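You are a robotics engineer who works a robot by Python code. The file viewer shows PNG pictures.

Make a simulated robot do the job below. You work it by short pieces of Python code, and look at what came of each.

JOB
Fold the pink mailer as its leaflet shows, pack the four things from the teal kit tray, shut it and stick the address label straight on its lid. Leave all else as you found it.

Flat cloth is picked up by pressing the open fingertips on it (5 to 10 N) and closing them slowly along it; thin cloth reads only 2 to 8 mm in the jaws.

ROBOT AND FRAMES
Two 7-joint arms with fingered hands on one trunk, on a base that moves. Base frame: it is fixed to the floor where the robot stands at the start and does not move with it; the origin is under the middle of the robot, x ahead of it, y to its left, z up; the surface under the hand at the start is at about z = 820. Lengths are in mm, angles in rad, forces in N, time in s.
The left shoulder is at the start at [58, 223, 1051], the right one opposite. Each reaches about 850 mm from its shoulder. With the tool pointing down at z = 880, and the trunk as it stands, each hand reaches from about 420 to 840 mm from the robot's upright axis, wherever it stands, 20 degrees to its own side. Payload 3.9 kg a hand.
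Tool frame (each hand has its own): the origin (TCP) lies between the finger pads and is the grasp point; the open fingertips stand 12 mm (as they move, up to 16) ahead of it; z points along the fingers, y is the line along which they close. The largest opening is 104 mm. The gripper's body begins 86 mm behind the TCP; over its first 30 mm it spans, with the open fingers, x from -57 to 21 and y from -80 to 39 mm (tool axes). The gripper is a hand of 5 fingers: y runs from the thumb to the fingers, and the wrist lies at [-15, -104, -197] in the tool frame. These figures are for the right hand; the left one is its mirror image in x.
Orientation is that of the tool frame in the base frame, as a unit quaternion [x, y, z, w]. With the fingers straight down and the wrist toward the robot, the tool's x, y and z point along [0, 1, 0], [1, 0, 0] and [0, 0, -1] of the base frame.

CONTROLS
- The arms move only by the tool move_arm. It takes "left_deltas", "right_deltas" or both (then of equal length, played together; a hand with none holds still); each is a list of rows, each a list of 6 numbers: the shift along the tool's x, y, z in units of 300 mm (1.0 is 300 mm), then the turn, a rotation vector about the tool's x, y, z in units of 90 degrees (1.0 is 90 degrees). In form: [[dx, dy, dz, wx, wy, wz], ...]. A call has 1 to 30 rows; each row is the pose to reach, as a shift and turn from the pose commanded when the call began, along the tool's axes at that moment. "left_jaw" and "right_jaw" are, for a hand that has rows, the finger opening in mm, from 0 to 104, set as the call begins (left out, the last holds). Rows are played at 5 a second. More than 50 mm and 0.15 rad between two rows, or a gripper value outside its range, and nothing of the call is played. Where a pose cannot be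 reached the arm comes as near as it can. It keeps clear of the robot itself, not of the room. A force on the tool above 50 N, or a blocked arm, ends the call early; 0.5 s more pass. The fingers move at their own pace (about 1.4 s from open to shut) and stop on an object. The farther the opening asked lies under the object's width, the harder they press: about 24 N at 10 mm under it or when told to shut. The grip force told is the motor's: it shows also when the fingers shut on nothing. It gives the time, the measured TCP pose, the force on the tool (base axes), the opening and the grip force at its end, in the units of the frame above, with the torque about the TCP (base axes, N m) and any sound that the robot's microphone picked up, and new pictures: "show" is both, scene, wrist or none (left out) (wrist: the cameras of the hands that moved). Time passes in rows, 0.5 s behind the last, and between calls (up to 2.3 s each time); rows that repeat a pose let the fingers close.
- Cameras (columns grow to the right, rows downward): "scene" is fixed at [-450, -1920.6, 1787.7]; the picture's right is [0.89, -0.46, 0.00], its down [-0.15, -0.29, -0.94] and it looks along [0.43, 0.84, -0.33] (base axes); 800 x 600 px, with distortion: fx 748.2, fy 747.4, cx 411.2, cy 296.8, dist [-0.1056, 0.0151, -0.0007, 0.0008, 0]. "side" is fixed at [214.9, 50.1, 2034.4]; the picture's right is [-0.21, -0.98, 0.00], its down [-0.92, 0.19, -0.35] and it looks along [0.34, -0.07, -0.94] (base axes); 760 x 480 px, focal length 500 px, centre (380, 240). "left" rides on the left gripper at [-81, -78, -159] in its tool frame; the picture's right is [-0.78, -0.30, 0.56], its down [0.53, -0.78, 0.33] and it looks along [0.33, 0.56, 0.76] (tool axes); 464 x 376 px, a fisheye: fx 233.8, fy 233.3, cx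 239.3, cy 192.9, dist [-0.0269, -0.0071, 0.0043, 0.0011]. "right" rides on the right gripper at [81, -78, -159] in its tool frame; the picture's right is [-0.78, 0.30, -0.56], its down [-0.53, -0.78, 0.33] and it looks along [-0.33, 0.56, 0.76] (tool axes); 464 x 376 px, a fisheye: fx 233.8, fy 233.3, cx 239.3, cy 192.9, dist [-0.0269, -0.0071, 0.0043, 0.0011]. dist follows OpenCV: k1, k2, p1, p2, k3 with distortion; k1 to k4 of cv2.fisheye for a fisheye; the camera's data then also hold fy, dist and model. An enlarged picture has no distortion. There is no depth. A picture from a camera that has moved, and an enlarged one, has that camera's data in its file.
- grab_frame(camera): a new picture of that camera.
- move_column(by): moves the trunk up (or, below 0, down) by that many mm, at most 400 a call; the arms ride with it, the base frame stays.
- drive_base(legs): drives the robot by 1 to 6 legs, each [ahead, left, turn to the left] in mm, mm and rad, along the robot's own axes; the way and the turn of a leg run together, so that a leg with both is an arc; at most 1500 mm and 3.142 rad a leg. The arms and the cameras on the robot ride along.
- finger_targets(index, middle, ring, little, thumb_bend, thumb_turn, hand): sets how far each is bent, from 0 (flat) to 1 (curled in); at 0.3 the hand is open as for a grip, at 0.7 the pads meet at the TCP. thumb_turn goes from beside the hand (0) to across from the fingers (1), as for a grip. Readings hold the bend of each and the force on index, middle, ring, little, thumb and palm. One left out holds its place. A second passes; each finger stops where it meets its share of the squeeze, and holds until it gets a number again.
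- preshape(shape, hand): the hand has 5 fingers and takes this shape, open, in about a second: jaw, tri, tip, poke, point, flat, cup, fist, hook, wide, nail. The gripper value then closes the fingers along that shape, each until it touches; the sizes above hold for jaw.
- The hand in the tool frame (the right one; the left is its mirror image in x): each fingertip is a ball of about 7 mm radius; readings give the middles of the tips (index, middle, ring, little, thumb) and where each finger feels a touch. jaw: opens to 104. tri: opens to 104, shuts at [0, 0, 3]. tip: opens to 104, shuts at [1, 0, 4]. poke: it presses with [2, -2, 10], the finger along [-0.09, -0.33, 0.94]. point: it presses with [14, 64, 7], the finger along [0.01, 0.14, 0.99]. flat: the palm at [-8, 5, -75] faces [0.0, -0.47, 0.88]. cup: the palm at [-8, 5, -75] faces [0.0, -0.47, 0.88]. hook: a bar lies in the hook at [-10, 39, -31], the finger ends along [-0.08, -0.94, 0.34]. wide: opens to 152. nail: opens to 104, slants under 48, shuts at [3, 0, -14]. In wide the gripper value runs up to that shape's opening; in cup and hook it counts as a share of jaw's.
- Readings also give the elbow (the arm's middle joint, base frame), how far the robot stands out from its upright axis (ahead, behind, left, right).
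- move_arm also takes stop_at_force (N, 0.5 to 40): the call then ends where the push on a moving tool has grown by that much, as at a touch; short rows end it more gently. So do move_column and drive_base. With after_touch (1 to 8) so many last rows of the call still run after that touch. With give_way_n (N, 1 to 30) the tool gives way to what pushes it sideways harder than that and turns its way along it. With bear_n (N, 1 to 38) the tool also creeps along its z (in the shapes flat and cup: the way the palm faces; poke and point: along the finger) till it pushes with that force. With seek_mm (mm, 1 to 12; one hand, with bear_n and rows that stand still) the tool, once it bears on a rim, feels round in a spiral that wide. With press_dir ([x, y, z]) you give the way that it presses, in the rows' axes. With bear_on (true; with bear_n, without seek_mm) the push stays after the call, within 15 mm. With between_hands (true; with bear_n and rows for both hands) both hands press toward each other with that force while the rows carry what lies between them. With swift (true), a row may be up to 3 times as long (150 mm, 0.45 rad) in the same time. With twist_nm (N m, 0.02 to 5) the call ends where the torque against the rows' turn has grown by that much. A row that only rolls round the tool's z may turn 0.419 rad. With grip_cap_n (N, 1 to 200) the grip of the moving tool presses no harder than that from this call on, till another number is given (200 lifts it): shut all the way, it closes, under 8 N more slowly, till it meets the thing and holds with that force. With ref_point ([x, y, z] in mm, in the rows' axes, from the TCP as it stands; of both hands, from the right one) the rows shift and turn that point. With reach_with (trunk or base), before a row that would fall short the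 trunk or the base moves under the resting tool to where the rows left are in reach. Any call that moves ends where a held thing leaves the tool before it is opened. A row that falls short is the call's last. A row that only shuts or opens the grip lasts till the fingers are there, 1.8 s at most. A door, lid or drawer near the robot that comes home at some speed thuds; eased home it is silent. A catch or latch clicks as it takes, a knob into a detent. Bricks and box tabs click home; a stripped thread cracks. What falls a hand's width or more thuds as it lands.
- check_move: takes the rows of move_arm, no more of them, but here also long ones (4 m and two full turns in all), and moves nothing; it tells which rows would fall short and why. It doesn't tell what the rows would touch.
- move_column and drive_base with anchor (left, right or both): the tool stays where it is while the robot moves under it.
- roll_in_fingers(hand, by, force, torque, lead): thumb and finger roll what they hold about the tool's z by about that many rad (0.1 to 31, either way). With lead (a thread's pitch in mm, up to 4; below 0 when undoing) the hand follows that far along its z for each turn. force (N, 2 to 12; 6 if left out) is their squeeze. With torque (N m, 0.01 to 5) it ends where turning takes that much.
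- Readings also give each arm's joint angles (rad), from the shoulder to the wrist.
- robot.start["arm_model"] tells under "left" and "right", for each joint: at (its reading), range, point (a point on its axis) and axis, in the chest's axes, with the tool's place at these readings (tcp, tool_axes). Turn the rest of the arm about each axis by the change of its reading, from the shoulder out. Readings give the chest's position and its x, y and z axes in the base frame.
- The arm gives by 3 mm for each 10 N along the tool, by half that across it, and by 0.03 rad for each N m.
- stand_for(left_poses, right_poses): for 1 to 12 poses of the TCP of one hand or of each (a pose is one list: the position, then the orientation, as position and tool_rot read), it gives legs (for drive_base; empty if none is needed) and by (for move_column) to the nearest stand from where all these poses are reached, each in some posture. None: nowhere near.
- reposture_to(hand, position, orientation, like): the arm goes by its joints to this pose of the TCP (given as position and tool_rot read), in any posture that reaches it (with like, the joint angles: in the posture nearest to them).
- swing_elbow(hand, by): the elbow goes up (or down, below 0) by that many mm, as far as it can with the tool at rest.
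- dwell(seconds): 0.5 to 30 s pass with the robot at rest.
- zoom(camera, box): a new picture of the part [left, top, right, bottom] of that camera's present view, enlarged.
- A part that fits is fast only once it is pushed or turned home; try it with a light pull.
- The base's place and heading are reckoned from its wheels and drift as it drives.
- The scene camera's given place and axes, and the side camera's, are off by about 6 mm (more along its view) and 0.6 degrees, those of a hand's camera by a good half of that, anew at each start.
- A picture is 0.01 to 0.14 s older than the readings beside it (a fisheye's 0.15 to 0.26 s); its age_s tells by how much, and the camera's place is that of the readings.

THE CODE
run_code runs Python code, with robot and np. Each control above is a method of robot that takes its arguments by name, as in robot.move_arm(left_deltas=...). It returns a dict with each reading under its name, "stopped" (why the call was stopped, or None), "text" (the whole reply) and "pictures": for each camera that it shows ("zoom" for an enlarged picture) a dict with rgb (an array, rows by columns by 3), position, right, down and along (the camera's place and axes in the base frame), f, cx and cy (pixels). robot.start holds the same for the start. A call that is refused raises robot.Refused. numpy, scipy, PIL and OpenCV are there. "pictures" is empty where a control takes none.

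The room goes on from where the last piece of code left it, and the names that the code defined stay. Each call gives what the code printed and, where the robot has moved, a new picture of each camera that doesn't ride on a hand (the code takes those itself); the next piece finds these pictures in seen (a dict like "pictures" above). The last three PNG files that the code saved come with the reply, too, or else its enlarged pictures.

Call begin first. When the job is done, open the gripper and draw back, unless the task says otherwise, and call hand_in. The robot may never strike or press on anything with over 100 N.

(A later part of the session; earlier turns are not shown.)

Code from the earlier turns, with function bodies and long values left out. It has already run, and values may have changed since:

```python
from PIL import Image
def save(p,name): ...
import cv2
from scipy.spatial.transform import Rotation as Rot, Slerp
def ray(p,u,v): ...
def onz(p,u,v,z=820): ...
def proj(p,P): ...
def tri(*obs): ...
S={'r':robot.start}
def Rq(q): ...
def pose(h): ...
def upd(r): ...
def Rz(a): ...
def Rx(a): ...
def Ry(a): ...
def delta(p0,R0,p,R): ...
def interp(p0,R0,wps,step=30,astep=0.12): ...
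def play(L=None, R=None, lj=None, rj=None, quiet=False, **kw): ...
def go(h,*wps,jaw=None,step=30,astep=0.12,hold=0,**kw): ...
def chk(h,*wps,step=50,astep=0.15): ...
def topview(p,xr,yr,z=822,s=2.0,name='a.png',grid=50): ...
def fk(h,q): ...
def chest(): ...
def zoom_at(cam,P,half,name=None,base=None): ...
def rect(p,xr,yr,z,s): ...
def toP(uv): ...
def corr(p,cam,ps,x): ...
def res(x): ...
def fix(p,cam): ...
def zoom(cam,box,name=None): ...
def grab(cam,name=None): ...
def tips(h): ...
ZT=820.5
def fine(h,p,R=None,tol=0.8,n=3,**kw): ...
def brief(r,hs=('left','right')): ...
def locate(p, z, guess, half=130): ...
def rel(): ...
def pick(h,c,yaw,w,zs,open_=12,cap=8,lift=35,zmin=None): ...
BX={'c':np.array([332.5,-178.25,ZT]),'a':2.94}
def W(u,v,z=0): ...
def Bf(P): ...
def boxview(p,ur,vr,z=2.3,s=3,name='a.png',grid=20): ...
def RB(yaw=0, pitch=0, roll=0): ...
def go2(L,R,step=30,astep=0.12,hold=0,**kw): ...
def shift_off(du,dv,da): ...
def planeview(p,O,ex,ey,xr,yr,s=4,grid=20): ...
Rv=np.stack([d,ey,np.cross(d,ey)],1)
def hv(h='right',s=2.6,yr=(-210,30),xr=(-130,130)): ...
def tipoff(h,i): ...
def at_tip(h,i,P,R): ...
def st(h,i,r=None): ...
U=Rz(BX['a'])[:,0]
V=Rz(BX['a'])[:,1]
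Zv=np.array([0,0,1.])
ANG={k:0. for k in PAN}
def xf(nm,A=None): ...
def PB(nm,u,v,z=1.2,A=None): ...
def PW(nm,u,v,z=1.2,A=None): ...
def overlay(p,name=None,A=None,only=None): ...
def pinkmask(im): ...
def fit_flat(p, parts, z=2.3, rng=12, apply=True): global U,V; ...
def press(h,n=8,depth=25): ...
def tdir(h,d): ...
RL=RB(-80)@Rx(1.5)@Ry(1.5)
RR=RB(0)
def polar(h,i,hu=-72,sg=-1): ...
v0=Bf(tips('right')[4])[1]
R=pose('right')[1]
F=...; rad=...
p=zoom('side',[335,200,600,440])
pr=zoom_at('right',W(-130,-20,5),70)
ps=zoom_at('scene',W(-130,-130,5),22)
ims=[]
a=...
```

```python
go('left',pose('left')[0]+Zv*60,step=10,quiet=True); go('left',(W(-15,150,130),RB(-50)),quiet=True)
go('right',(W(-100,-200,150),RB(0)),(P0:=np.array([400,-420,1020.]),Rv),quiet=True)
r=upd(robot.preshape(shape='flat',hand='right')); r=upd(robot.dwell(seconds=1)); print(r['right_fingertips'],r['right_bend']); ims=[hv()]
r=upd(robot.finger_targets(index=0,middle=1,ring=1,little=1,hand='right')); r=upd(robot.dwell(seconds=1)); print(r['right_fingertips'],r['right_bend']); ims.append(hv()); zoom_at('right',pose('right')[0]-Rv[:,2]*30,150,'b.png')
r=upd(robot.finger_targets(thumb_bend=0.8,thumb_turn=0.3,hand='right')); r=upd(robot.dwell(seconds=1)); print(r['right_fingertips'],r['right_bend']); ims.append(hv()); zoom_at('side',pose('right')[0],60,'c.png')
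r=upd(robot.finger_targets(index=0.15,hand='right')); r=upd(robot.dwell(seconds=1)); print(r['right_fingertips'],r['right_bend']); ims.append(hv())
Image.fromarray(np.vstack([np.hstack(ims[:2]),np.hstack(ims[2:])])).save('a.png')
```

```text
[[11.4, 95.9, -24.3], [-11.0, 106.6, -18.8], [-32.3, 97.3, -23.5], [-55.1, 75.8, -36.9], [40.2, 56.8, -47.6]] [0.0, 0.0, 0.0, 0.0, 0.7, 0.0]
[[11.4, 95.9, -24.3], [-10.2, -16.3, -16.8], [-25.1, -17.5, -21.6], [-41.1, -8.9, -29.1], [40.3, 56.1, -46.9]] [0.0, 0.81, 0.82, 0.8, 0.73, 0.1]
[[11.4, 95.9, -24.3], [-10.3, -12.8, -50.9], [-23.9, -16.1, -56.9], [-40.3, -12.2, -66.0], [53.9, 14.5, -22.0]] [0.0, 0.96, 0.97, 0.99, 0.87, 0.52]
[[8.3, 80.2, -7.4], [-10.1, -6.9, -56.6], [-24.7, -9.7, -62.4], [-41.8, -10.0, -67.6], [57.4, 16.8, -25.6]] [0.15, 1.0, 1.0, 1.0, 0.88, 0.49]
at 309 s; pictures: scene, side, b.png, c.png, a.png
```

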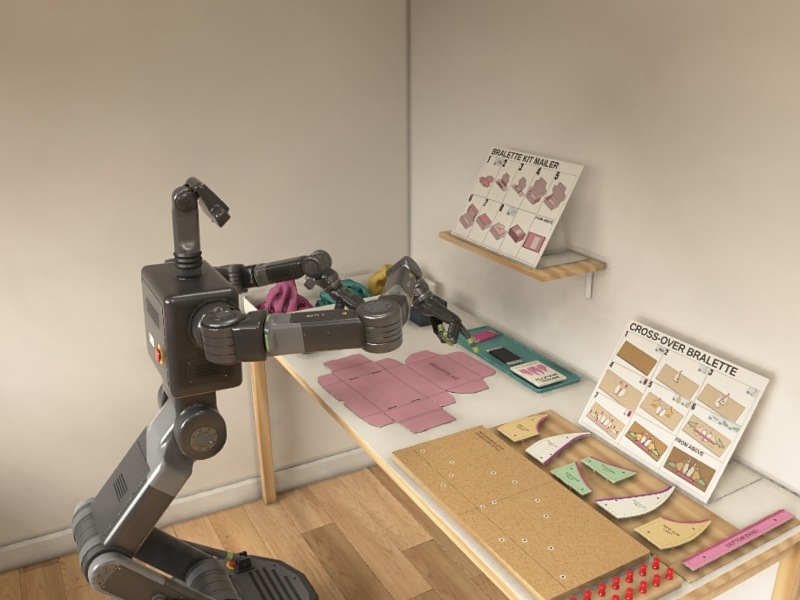

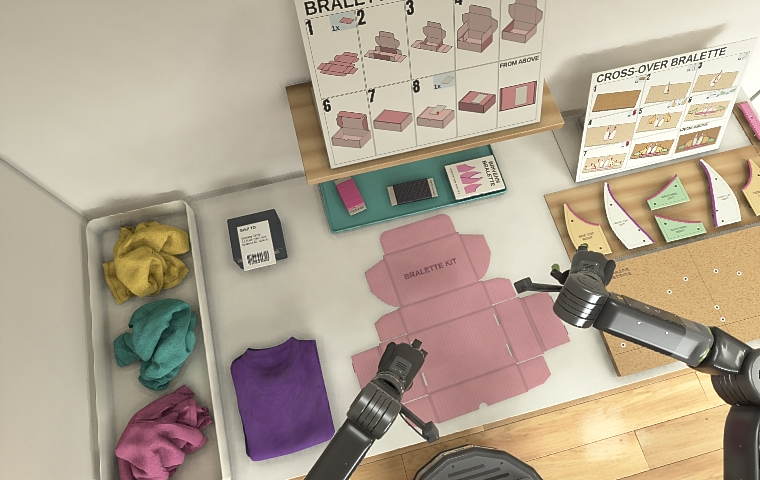

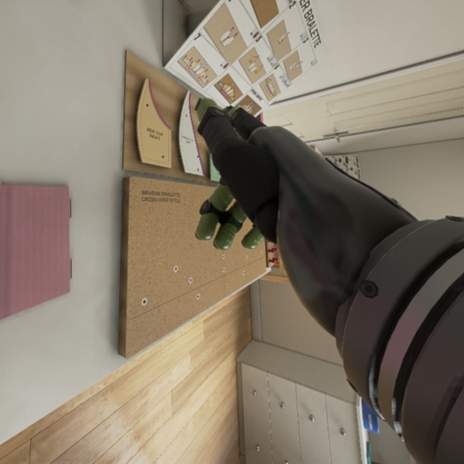

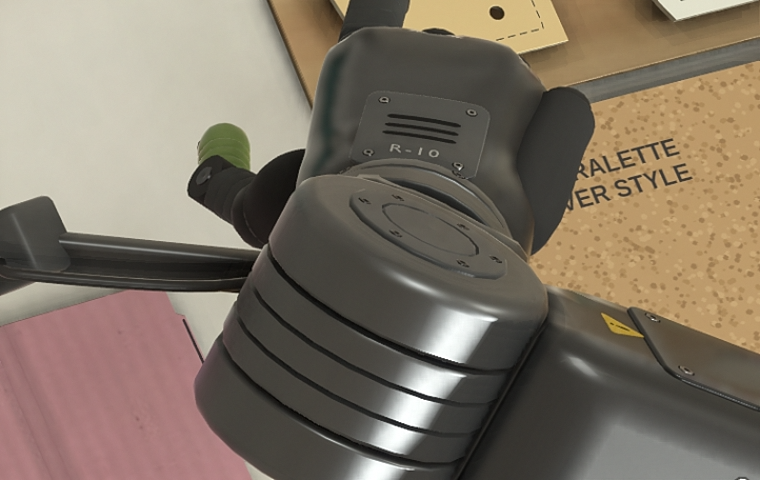

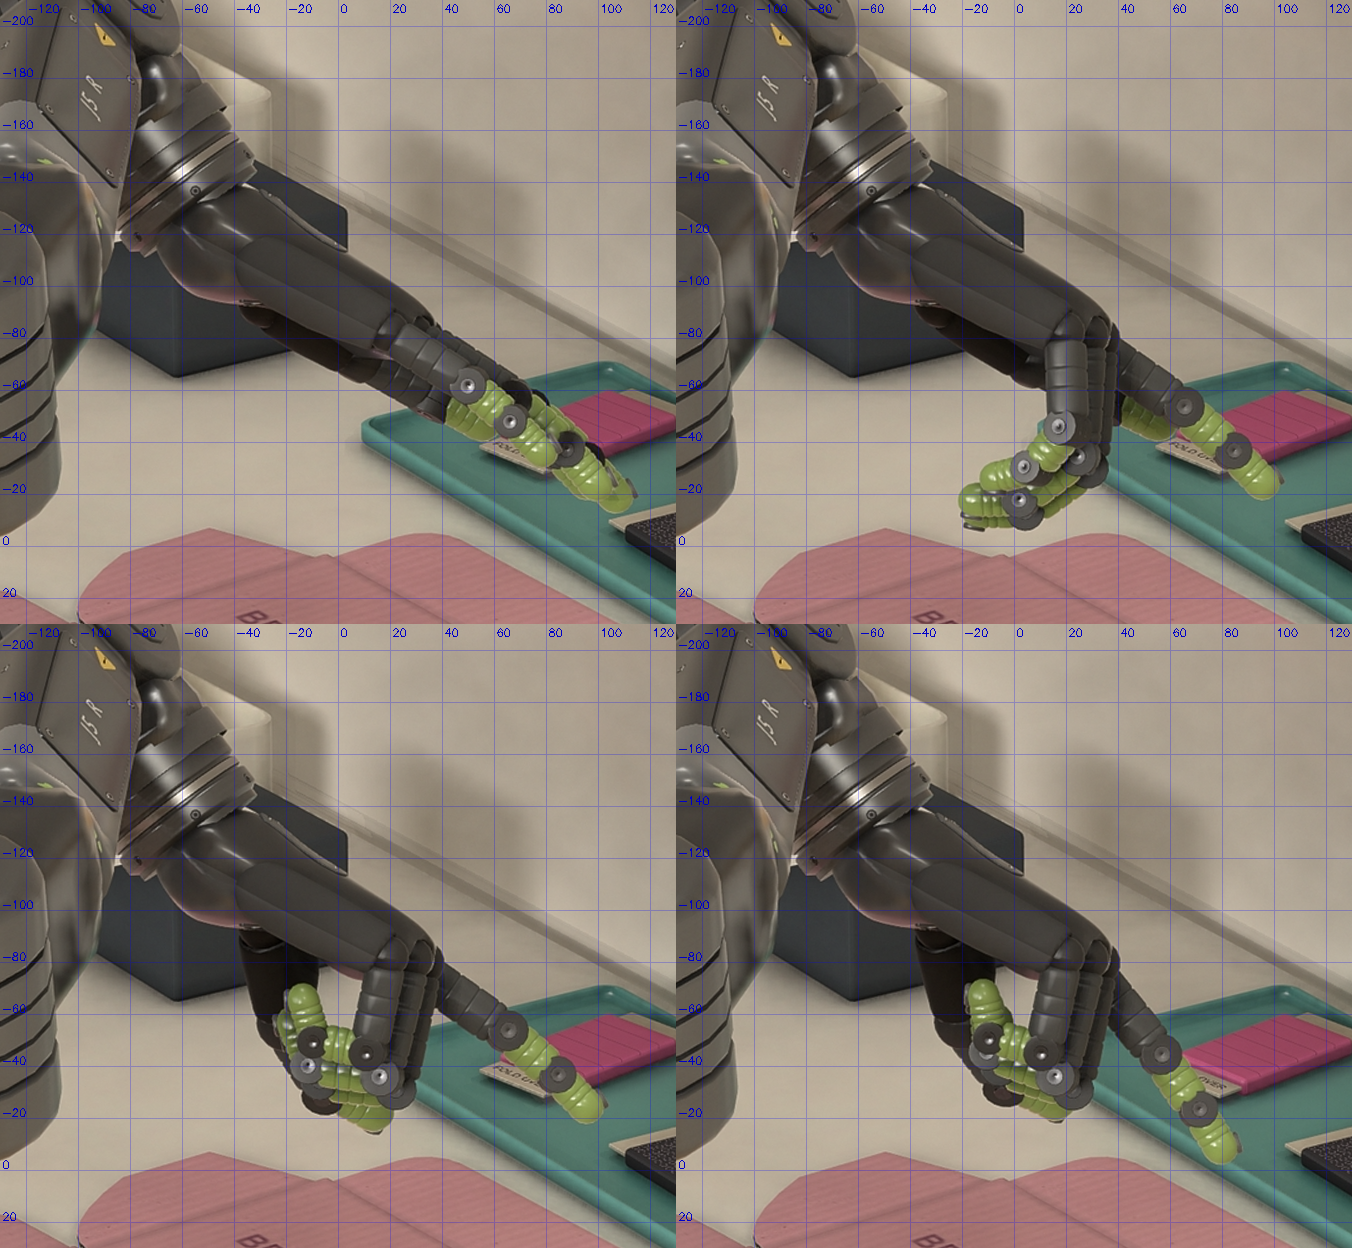

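```python
upd(robot.preshape(shape='flat',hand='right')); upd(robot.dwell(seconds=1.5)); print(S['r']['right_fingertips'])
p=zoom('side',[335,380,600,470]); 
# table edge from the side picture
topview(p,(120,260),(-450,80),z=ZT,s=2,name='a.png',grid=20)
RL=RB(-60)@Rx(0.5); RR=RB(40,-20)
go2([(W(-10,80,60),RL),(W(-10,80,24),RL)],[at_tip('right',1,W(-10,-80,90),RR),at_tip('right',1,W(-10,-80,24),RR)],hold=1)
print(Bf(tips('right')))
```

```text
[[11.2, 95.5, -25.2], [-11.8, 105.8, -18.5], [-33.2, 98.3, -24.1], [-54.7, 74.6, -35.9], [42.2, 56.1, -47.2]]
left p [320.9 -98.4 844.8] q [ 0.948  0.319 -0.004 -0.006] F [-1.  -0.5  1. ] w 50.7 g 0.2 ff [0.0, 0.0, 0.0, 0.0, 0.0, 0.1]
right p [ 264.5 -324.4  864.4] q [ 0.36   0.916 -0.164 -0.062] F [0.1 0.4 0. ] w 96.2 g 0.0 ff [0.0, 0.0, 0.0, 0.0, 0.0, 0.1]
[[ -27.978  -66.279   34.524]
 [  -7.544  -79.222   24.783]
 [   2.262  -98.878   32.724]
 [   2.085 -126.96    52.078]
 [ -70.505  -61.263   68.635]]
at 316 s; pictures: scene, side, a.png
```

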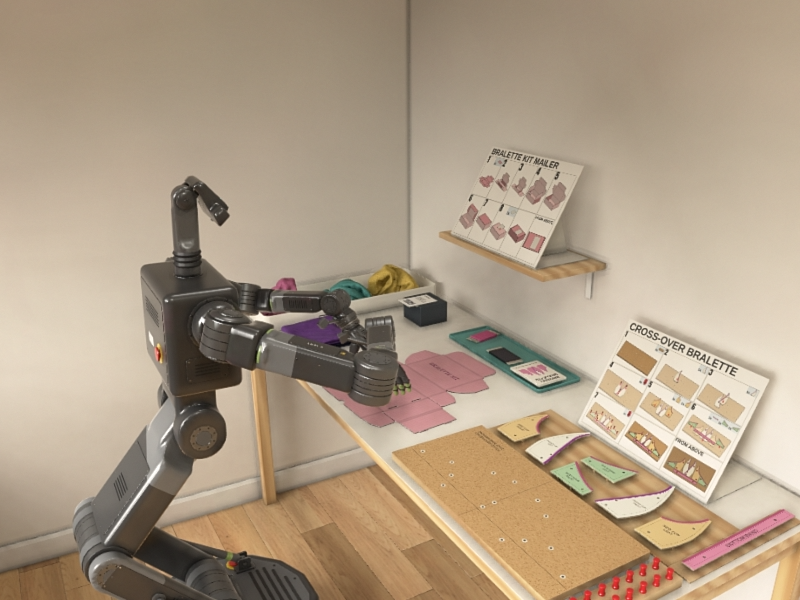

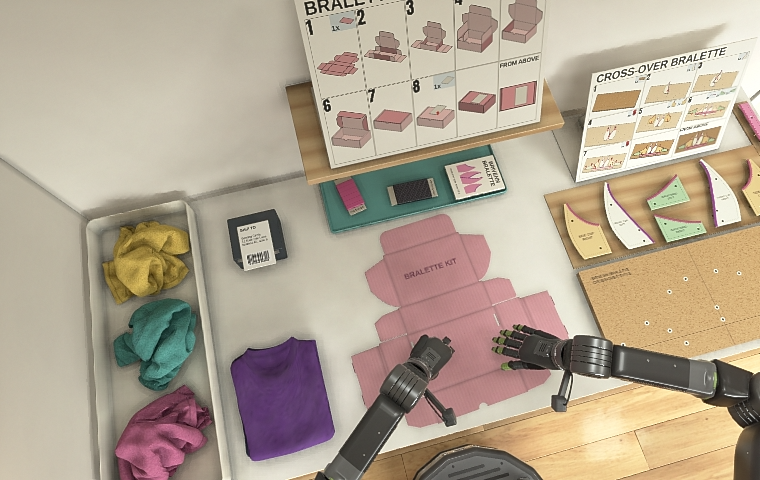

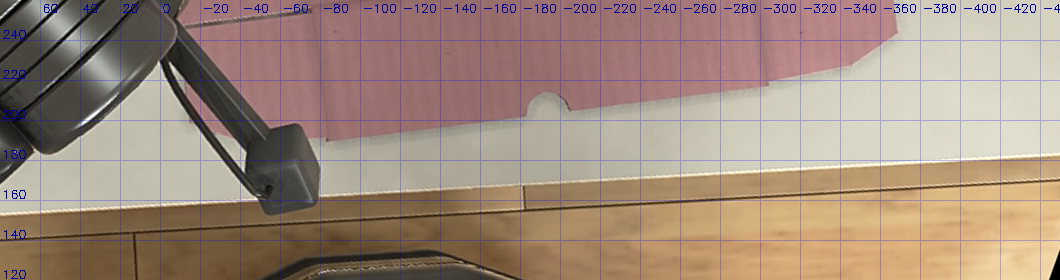

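```python
def slide(cn,an,step=6):
    c=BX['c'].copy(); da=an-BX['a']; cn=np.array([cn[0],cn[1],ZT]); n=int(max(np.linalg.norm(cn-c)/step,abs(da)/1.5))+1
    rows={}
    for h in ('left','right'):
        p,R=pose(h); rows[h]=[(c+(cn-c)*t+Rz(da*t)@(p-c),Rz(da*t)@R) for t in np.arange(1,n+1)/n]
    r=play(L=rows['left'],R=rows['right']); BX['c']=cn; BX['a']=an; return r
press('left',6); press('right',6)
slide((269.5,-180),3.2)
p=zoom('side',[335,230,610,470]); fit_flat(p,['L','R','lid','slots'],rng=20); overlay(p,'a.png');
```

```text
left p [322.9 -99.  834.7] q [ 0.948  0.319 -0.002 -0.002] F [0.1 0.1 5.4] w 50.8 g 0.0 ff [0.1, 4.6, 0.1, 0.0, 0.0, 0.1]
tips [[-2.2, 46.1, 10.0], [12.5, 55.0, 10.2], [8.3, 97.2, 69.0], [17.1, 103.5, 76.6], [-26.6, 106.7, 11.6]]
right p [ 264.7 -324.3  844.9] q [ 0.362  0.918 -0.152 -0.057] F [-0.5 -0.9  4.6] w 96.2 g 0.1 ff [0.0, 7.5, 0.1, 0.0, 0.0, 0.1]
tips [[-27.4, -66.2, 17.6], [-8.8, -78.3, 7.9], [2.8, -98.8, 15.9], [2.1, -127.2, 34.8], [-69.1, -63.7, 50.6]]
left p [ 255.4 -101.6  833.9] q [ 0.958  0.287 -0.002 -0.001] F [1.8 0.6 5.1] w 50.2 g 0.1 ff [1.9, 2.4, 0.0, 0.0, 0.5, 0.0]
right p [ 180.6 -323.6  842.9] q [ 0.394  0.904 -0.156 -0.061] F [1.1 0.2 4.2] w 96.2 g 0.1 ff [0.0, 4.1, 0.0, 0.0, 0.1, 0.1]
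fit shift [28.93 -1.18  4.29] n 14 med res 0.49 -> {'c': array([ 298.253, -179.472,  820.5  ]), 'a': np.float64(7.4940836305666)}
at 327 s; pictures: scene, side, a.png
```

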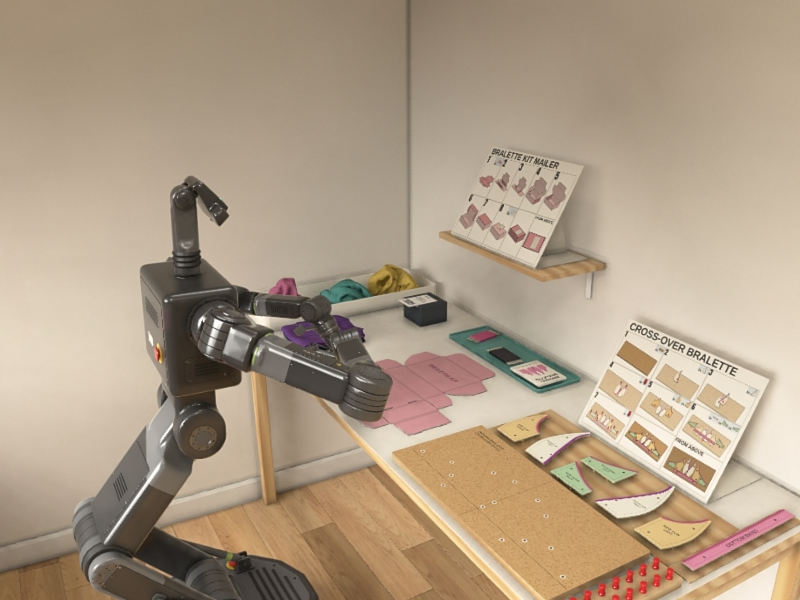

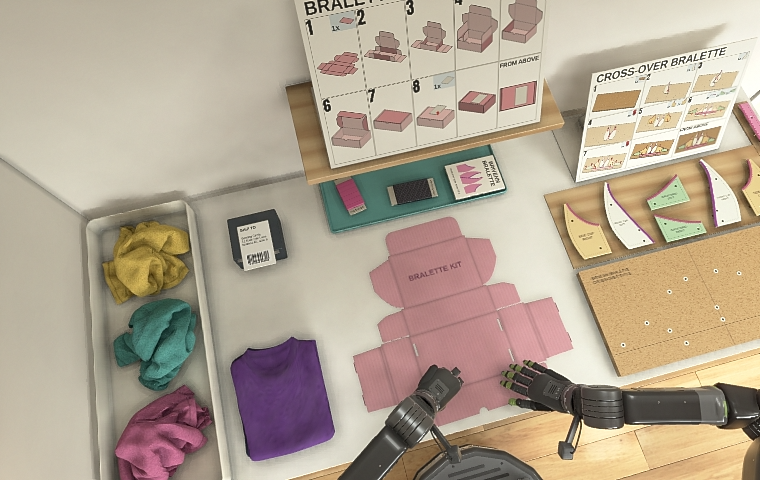

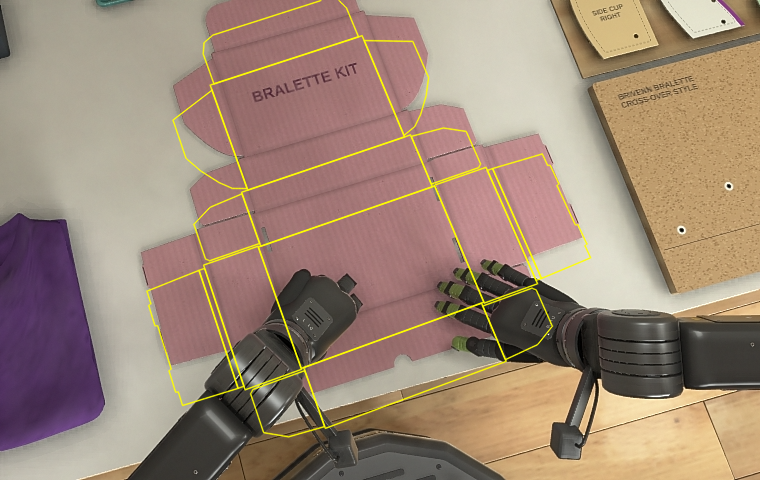

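```python
go2([(pose('left')[0]+Zv*60,None)],[(pose('right')[0]+Zv*60,None)],step=12,quiet=True)
BX['c']=np.array([333,-178,ZT]);BX['a']=4.8
p=zoom('side',[335,200,600,440]); fit_flat(p,['L','R','lid','slots'],rng=20); overlay(p,'a.png')
upd(robot.preshape(shape='tri',hand='right'))
RL=RB(0,-8); RR=RB(0,-8)
go2([(W(55,222,70),RL)],[(W(55,-222,70),RR)],lj=40,rj=40,hold=3,quiet=True)
def two(h): return (tipoff(h,0)+tipoff(h,1))/2
def at2(h,P,R): return (np.array(P)-R@two(h),R)
go2([at2('left',W(84,222,20),RL)],[at2('right',W(84,-222,20),RR)],step=15,hold=1)
for h in ('left','right'):
    r=go(h,pose(h)[0]-Zv*18,step=2,stop_at_force=1.5,quiet=True); print(np.round(Bf(tips(h))[[0,1,4]],1).tolist(),r[h+'_finger forces'])
```

```text
fit shift [-0.67 -0.73  0.35] n 73 med res 0.23 -> {'c': array([ 332.395, -178.781,  820.5  ]), 'a': np.float64(5.147576695864239)}
left p [370.4  47.  851.3] q [ 0.674  0.736 -0.054 -0.046] F [-0.2  0.   0. ] w 39.1 g 0.1 ff [0.0, 0.1, 0.0, 0.0, 0.1, 0.1]
right p [ 410.  -394.2  849. ] q [ 0.672  0.737 -0.051 -0.049] F [ 0.   0.2 -1.1] w 39.4 g 0.0 ff [0.0, 0.0, 0.0, 0.0, 0.1, 0.1]
[[84.2, 210.2, 7.5], [84.7, 226.6, 7.0], [30.9, 219.4, 15.2]] [0.7, 0.0, 0.0, 0.1, 0.1, 0.0]
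[[84.1, -212.4, 7.7], [84.0, -230.6, 7.4], [30.1, -222.6, 15.6]] [1.0, 0.0, 0.0, 0.0, 0.0, 0.1]
at 338 s; pictures: scene, side, a.png
```

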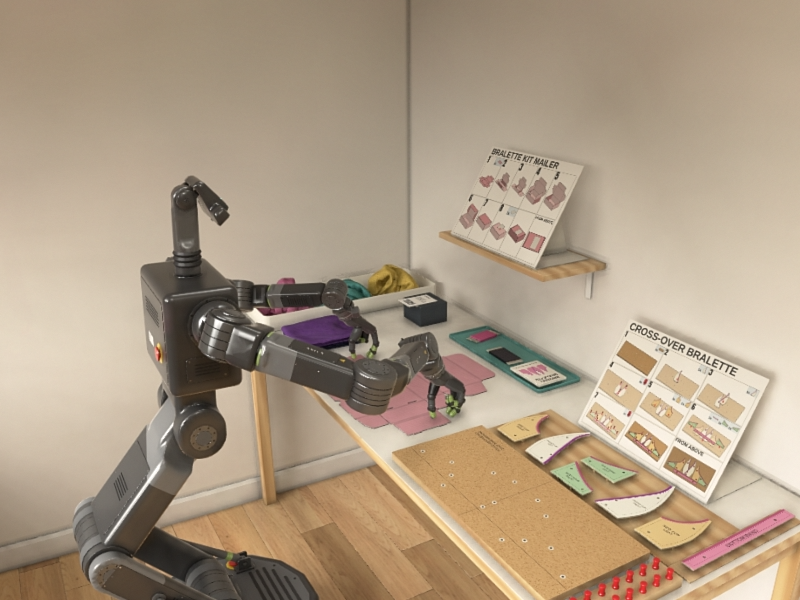

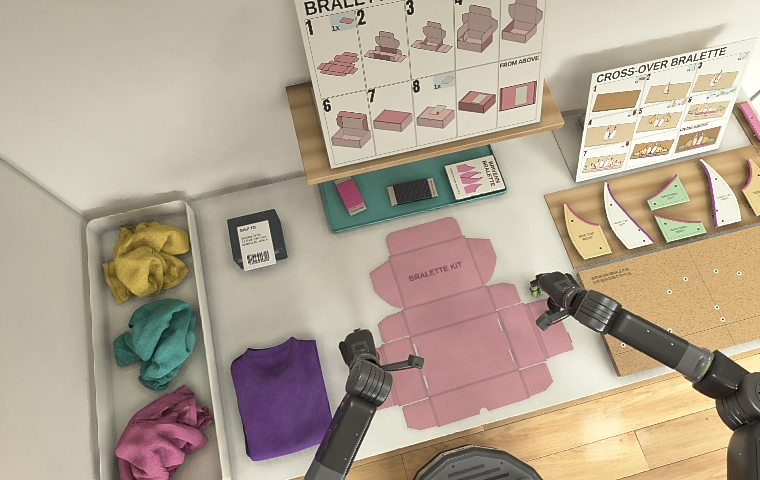

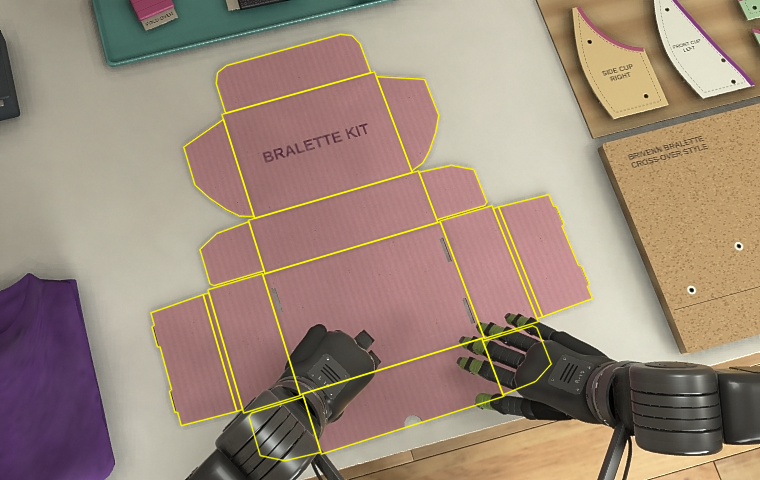

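```python
go2([(pose('left')[0]-U*11-Zv*0.3,None)],[(pose('right')[0]-U*11-Zv*0.3,None)],step=3)
slide((300,-179.5),4.1,step=4)
p=zoom('side',[335,200,600,440]); fit_flat(p,['L','R','lid','slots','F'],rng=20); overlay(p,'a.png')
for h in ('left','right'): print(np.round(Bf(tips(h))[[0,1,4]],1).tolist())
```

```text
left p [360.4  43.9 835.8] q [ 0.674  0.736 -0.053 -0.045] F [-0.4 -0.8  0.9] w 39.9 g 0.0 ff [0.3, 0.2, 0.0, 0.0, 0.0, 0.0]
right p [ 398.2 -396.3  836.1] q [ 0.672  0.737 -0.051 -0.048] F [ 0.8 -0.5  0.7] w 39.6 g 0.1 ff [0.3, 0.0, 0.1, 0.1, 0.0, 0.1]
left p [332.2  41.9 836.5] q [ 0.679  0.731 -0.052 -0.045] F [1.3 0.2 1.4] w 40.1 g 0.1 ff [0.8, 0.2, 0.0, 0.0, 0.0, 0.0]
right p [ 364.3 -396.9  836. ] q [ 0.678  0.732 -0.047 -0.045] F [0.5 0.1 3. ] w 40.7 g 0.1 ff [1.5, 1.7, 0.0, 0.1, 0.1, 0.0]
fit shift [ 2.47 -2.23  0.99] n 61 med res 0.2 -> {'c': array([ 302.614, -181.544,  820.5  ]), 'a': np.float64(5.089253780943858)}
[[74.8, 210.4, 8.9], [75.4, 226.9, 7.9], [21.5, 220.3, 16.1]]
[[68.5, -210.7, 8.4], [70.0, -228.9, 8.6], [14.3, -220.1, 15.7]]
at 342 s; pictures: scene, side, a.png
```

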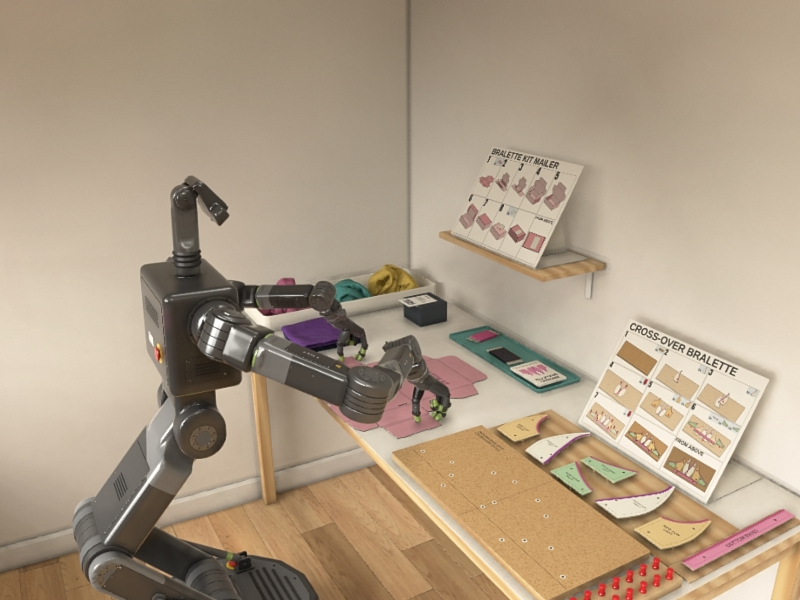

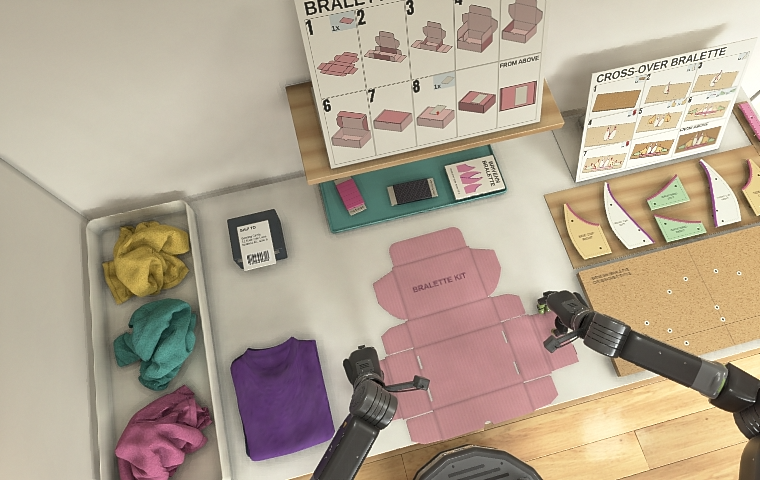

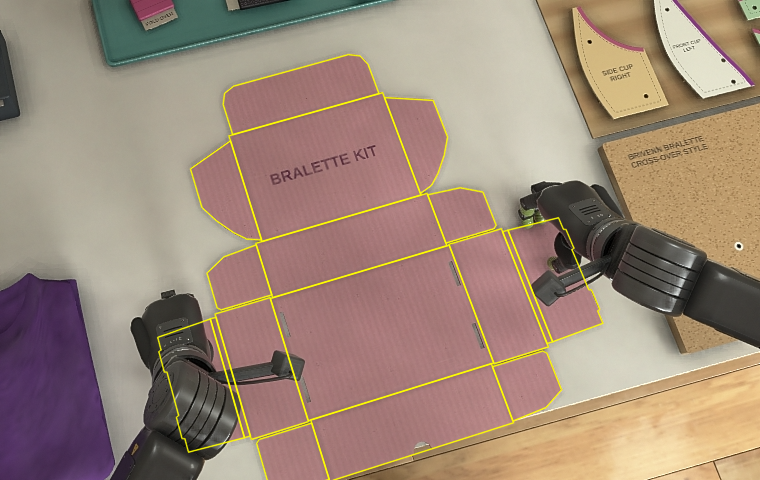

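```python
go('right',pose('right')[0]+U*10,step=3,quiet=True)
r=go('right',pose('right')[0],hold=4,bear_n=2,press_dir=tdir('right',-Zv),quiet=True); print(np.round(Bf(tips('right'))[[0,1]],1).tolist())
r=go('left',pose('left')[0]+U*2,hold=4,bear_n=2,press_dir=tdir('left',-Zv),quiet=True); print(np.round(Bf(tips('left'))[[0,1]],1).tolist())
go2([(pose('left')[0]-U*3,None)],[(pose('right')[0]-U*6,None)],step=2,quiet=True)
slide((270,-181),3.0,step=3)
p=zoom('side',[335,220,610,470]); fit_flat(p,['L','R','lid','slots'],rng=15); overlay(p,'a.png')
for h in ('left','right'): print(np.round(Bf(tips(h))[[0,1,4]],1).tolist())
```

```text
[[77.3, -213.5, 6.7], [76.5, -230.3, 6.8]]
[[75.9, 213.5, 7.4], [76.3, 230.0, 7.1]]
left p [306.   41.1 836.9] q [ 0.691  0.719 -0.051 -0.047] F [-0.3 -0.1  0.8] w 40.7 g 0.1 ff [0.7, 0.6, 0.0, 0.0, 0.1, 0.1]
right p [ 326.8 -398.9  835.4] q [ 0.692  0.719 -0.047 -0.047] F [ 0.2 -0.2  0.6] w 40.8 g 0.1 ff [0.2, 0.7, 0.1, 0.0, 0.1, 0.0]
fit shift [-0.02 -0.34  0.51] n 37 med res 0.16 -> {'c': array([ 269.998, -181.337,  820.5  ]), 'a': np.float64(3.5104772704552056)}
[[74.6, 210.7, 9.5], [75.9, 226.4, 8.7], [21.8, 220.4, 16.5]]
[[70.9, -212.5, 7.5], [70.0, -229.7, 7.1], [15.4, -220.5, 15.2]]
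at 350 s; pictures: scene, side, a.png
```

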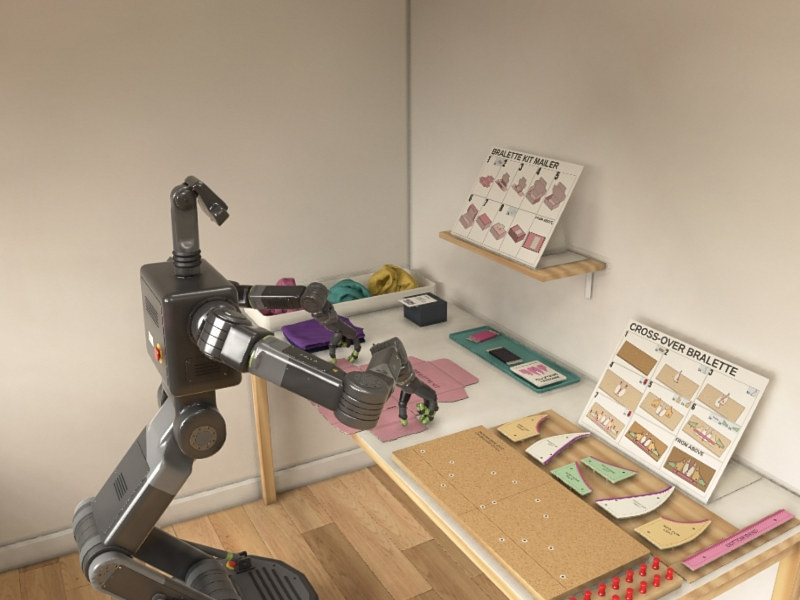

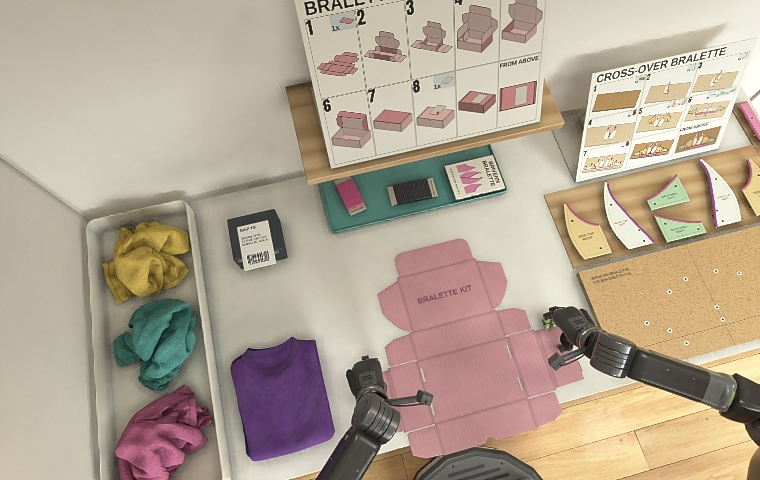

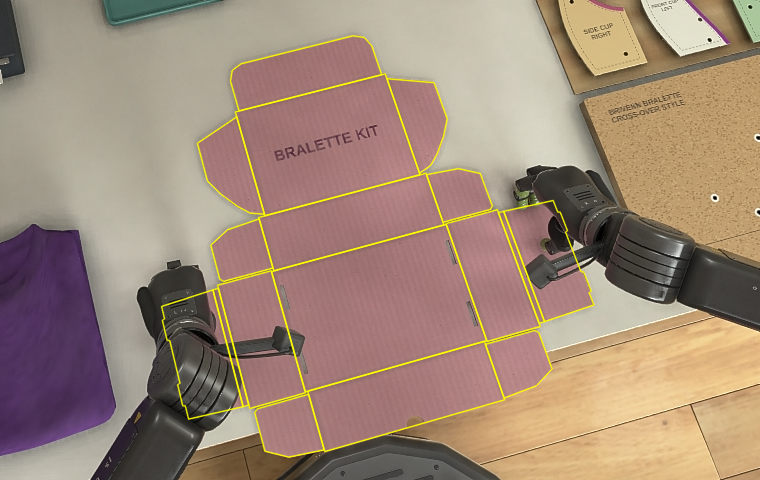

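```python
go2([(pose('left')[0]+U*6+Zv*20,None),(W(90,190,130),RB())],[(pose('right')[0]+U*6+Zv*20,None),(W(90,-190,130),RB())],step=20,quiet=True)
r=upd(robot.drive_base(legs=[[-110,0,0]])); print(r['robot x, y, heading'])
def slot_centres(p,which):
    out={}
    for (u,v) in which:
        im=boxview(p,(u-26,u+26),(v-12,v+12),s=5,name=None,grid=0); m=cv2.GaussianBlur(pinkmask(im).astype(np.float32),(0,0),1)
        med=np.median(m); b=(m<med*0.55).astype(np.uint8); n,lab,stt,cen=cv2.connectedComponentsWithStats(b)
        c=[i for i in range(1,n) if 1800<stt[i,4]<5200 and 130<stt[i,3]<175 and stt[i,2]<45]
        if len(c)==1: i=c[0]; out[u,v]=np.array([u+26-(stt[i,1]+stt[i,3]/2-0.5)/5,v+12-cen[i][0]/5])
    return out
SL=[(38,107.3),(-38,107.3)]; SR=[(38,-107.3),(-38,-107.3)]
def rigid(d):
    A=[];b=[]
    for (u,v),q in d.items(): A+=[[1,0,-v/57.3],[0,1,u/57.3]]; b+=[q[0]-u,q[1]-v]
    return np.linalg.lstsq(np.array(A),np.array(b),rcond=None)[0]
def register():
    d=slot_centres(zoom_at('left',W(0,80,2),100),SL); d.update(slot_centres(zoom_at('right',W(0,-80,2),100),SR)); print({k:np.round(v-k,1).tolist() for k,v in d.items()})
    x=rigid(d); print('hand cams',x); return x
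go2([(W(-10,190,130),RB())],[(W(-10,-190,130),RB())],hold=2,quiet=True)
d=slot_centres(zoom_at('side',W(0,0,2),70),SL+SR); print({k:np.round(v-k,1).tolist() for k,v in d.items()})
x=register()
```

```text
[-284.3, -211.8, 0.052]
{(38, 107.3): [-0.8, -0.4], (-38, 107.3): [-0.5, -0.4], (38, -107.3): [-0.8, -0.0], (-38, -107.3): [-0.7, 0.0]}
{(38, 107.3): [-0.2, 2.5], (-38, 107.3): [0.4, 3.1], (38, -107.3): [-1.2, 1.2], (-38, -107.3): [-0.6, 1.1]}
hand cams [-0.4    1.97  -0.264]
at 355 s; pictures: scene, side, 456_zoom.png, 458_zoom.png, 460_zoom.png
```

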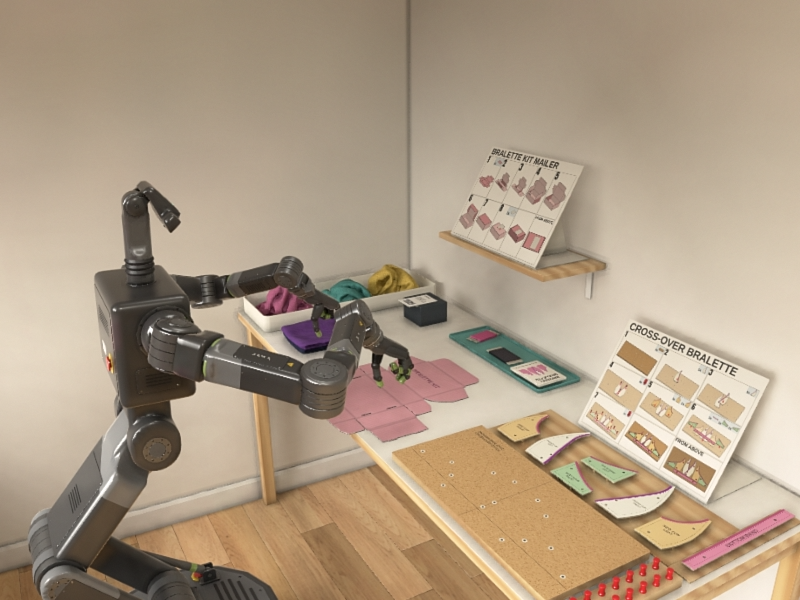

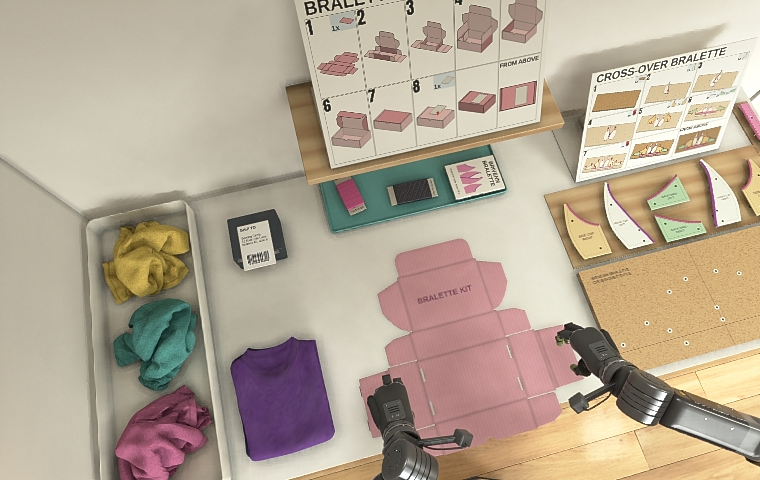

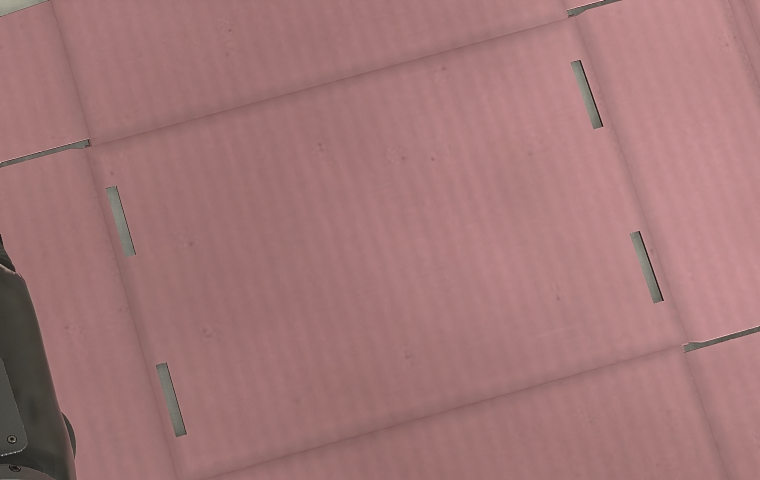

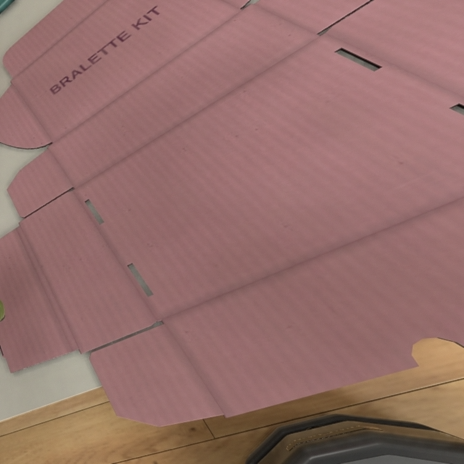

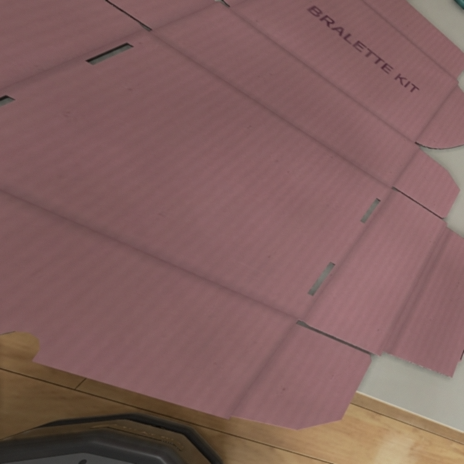

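```python
shift_off(0.3,2.1,-0.3); U=Rz(BX['a'])[:,0]; V=Rz(BX['a'])[:,1]
def ok(h,*w,**k):
    ww=[(x if isinstance(x,tuple) else (x,None)) for x in w]
    p0,R0=pose(h); rows=interp(p0,R0,ww,50,0.15)
    if len(rows)>30: rows=[rows[int(round(k))] for k in np.linspace(0,len(rows)-1,30)]
    t=robot.check_move(**{h+'_deltas':[[float(x) for x in delta(p0,R0,p,Rm)] for p,Rm in rows]})['text'].split('\n')[0]
    if not t.startswith('every'): raise RuntimeError(t)
def safe(h,*w,**k):
    ok(h,*w); k.setdefault('quiet',True); r=go(h,*w,**k)
    if r['stopped'] and 'stop_at_force' not in k: raise RuntimeError(r['stopped'])
    return r
RL=RB(-80)@Rx(0.5)
safe('left',(W(0,50,60),RL),(W(0,50,25),RL),jaw=50,hold=1); press('left',18)
upd(robot.preshape(shape='flat',hand='right')); upd(robot.dwell(seconds=1.5))
RR=RB(8,10)
safe('right',at_tip('right',1,W(-170,-70,80),RR),at_tip('right',1,W(-165,-45,-24),RR),at_tip('right',1,W(-124,-45,-24),RR),step=20,hold=1)
print(np.round(Bf(tips('right')),1).tolist())
def arcF(th,r=52,v=-45,off=9): t=np.radians(th); return W(-72-r*np.cos(t)-off*np.sin(t),v,1.2+r*np.sin(t)-off*np.cos(t))
def Fb(h): return np.array(S['r'].get(h+'_mean force',S['r'][h+'_force']))@Rz(BX['a'])
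for th in (0,10,20,30,40,50,60):
    r=go('right',at_tip('right',1,arcF(th),RR),step=4,hold=2,quiet=True); b=Bf(tips('right')[1]); F=Fb('right')
    print(th,np.round(b,1),np.round(F,1),r['right_finger forces'],'M',round((-F[0]*(b[2]-1.2)+F[2]*(b[0]+72))/1000,3),r['stopped'])
overlay(zoom_at('scene',W(-60,-50,20),55),'a.png',dict(ANG,F=60)); overlay(zoom_at('side',W(-40,0,20),100),'b.png',dict(ANG,F=60));
```

```text
left p [ 269.2 -130.   834.3] q [0.993 0.116 0.001 0.   ] F [-1.1  1.2 15.6] w 49.6 g 0.0 ff [6.4, 5.3, 0.0, 0.0, 4.8, 0.1]
tips [[-1.7, 15.6, 9.8], [16.6, 19.5, 10.2], [25.3, 60.4, 69.0], [35.3, 63.4, 76.0], [-3.8, 81.7, 10.5]]
Traceback (most recent call last):
  File "code52", line 16, in <module>
    safe('right',at_tip('right',1,W(-170,-70,80),RR),at_tip('right',1,W(-165,-45,-24),RR),at_tip('right',1,W(-124,-45,-24),RR),step=20,hold=1)
    ~~~~^^^^^^^^^^^^^^^^^^^^^^^^^^^^^^^^^^^^^^^^^^^^^^^^^^^^^^^^^^^^^^^^^^^^^^^^^^^^^^^^^^^^^^^^^^^^^^^^^^^^^^^^^^^^^^^^^^^^^^^^^^^^^^^^^^^^^^
  File "code52", line 9, in safe
    ok(h,*w); k.setdefault('quiet',True); r=go(h,*w,**k)
    ~~^^^^^^
  File "code52", line 7, in ok
    if not t.startswith('every'): raise RuntimeError(t)
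                                  ^^^^^^^^^^^^^^^^^^^^^
RuntimeError: right hand would fall short: row 7 (row 7: joint 4 at its end (1 is at the shoulder); short by 45.0 mm and 0.035 rad; another posture of the arm reaches the last pose; with reach_with the robot looks for a place from which the rows are in reach)
at 364 s; pictures: scene, side
```

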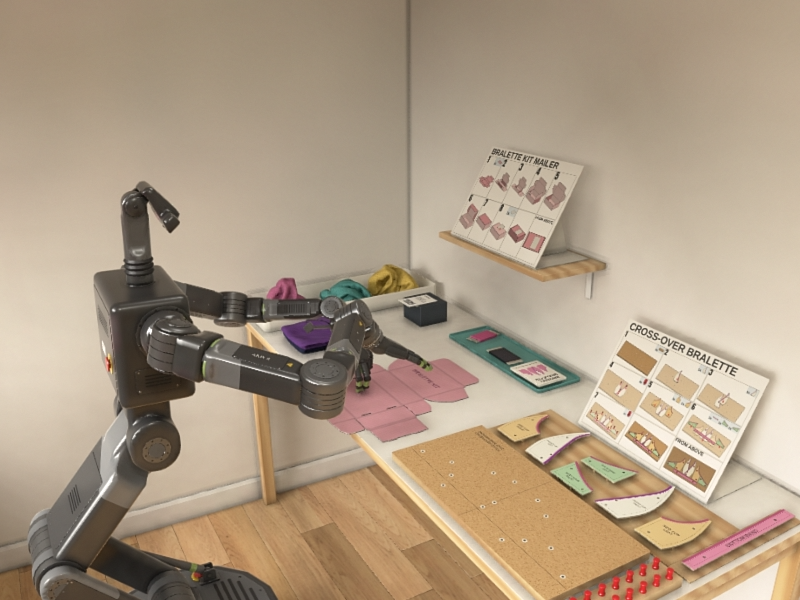

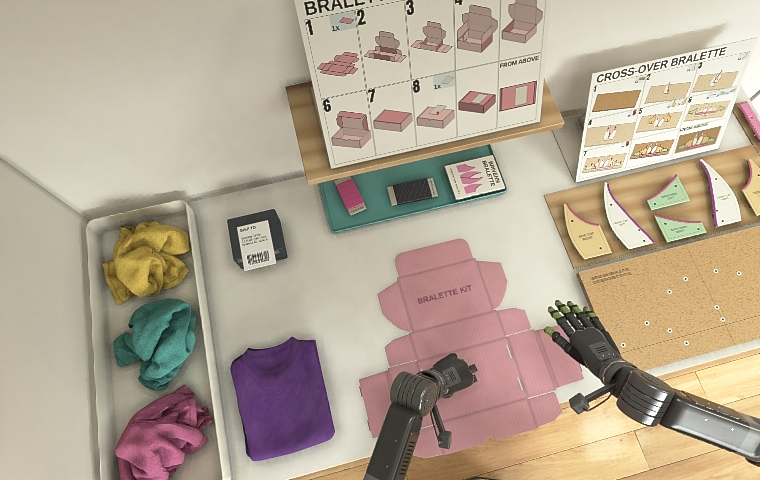

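```python
for yaw,pit in ((8,10),(20,10),(20,0),(30,5)):
    RR=RB(yaw,pit)
    try:
        ok('right',at_tip('right',1,W(-110,-150,40),RR),at_tip('right',1,W(-158,-100,22),RR),at_tip('right',1,W(-158,-55,-24),RR),at_tip('right',1,W(-124,-50,-24),RR),at_tip('right',1,W(-118,-50,25),RR),at_tip('right',1,W(-81,-50,55),RR)); print(yaw,pit,'ok')
    except RuntimeError as e: print(yaw,pit,e)
print(S['r']['chest position'],S['r']['right_joint angles'])
```

```text
8 10 ok
20 10 ok
20 0 ok
30 5 ok
[-302.8, -215.2, 1175.0] [1.333, 0.789, -1.285, 1.806, 0.869, -1.332, 1.002]
at 364 s; pictures: scene, side
```

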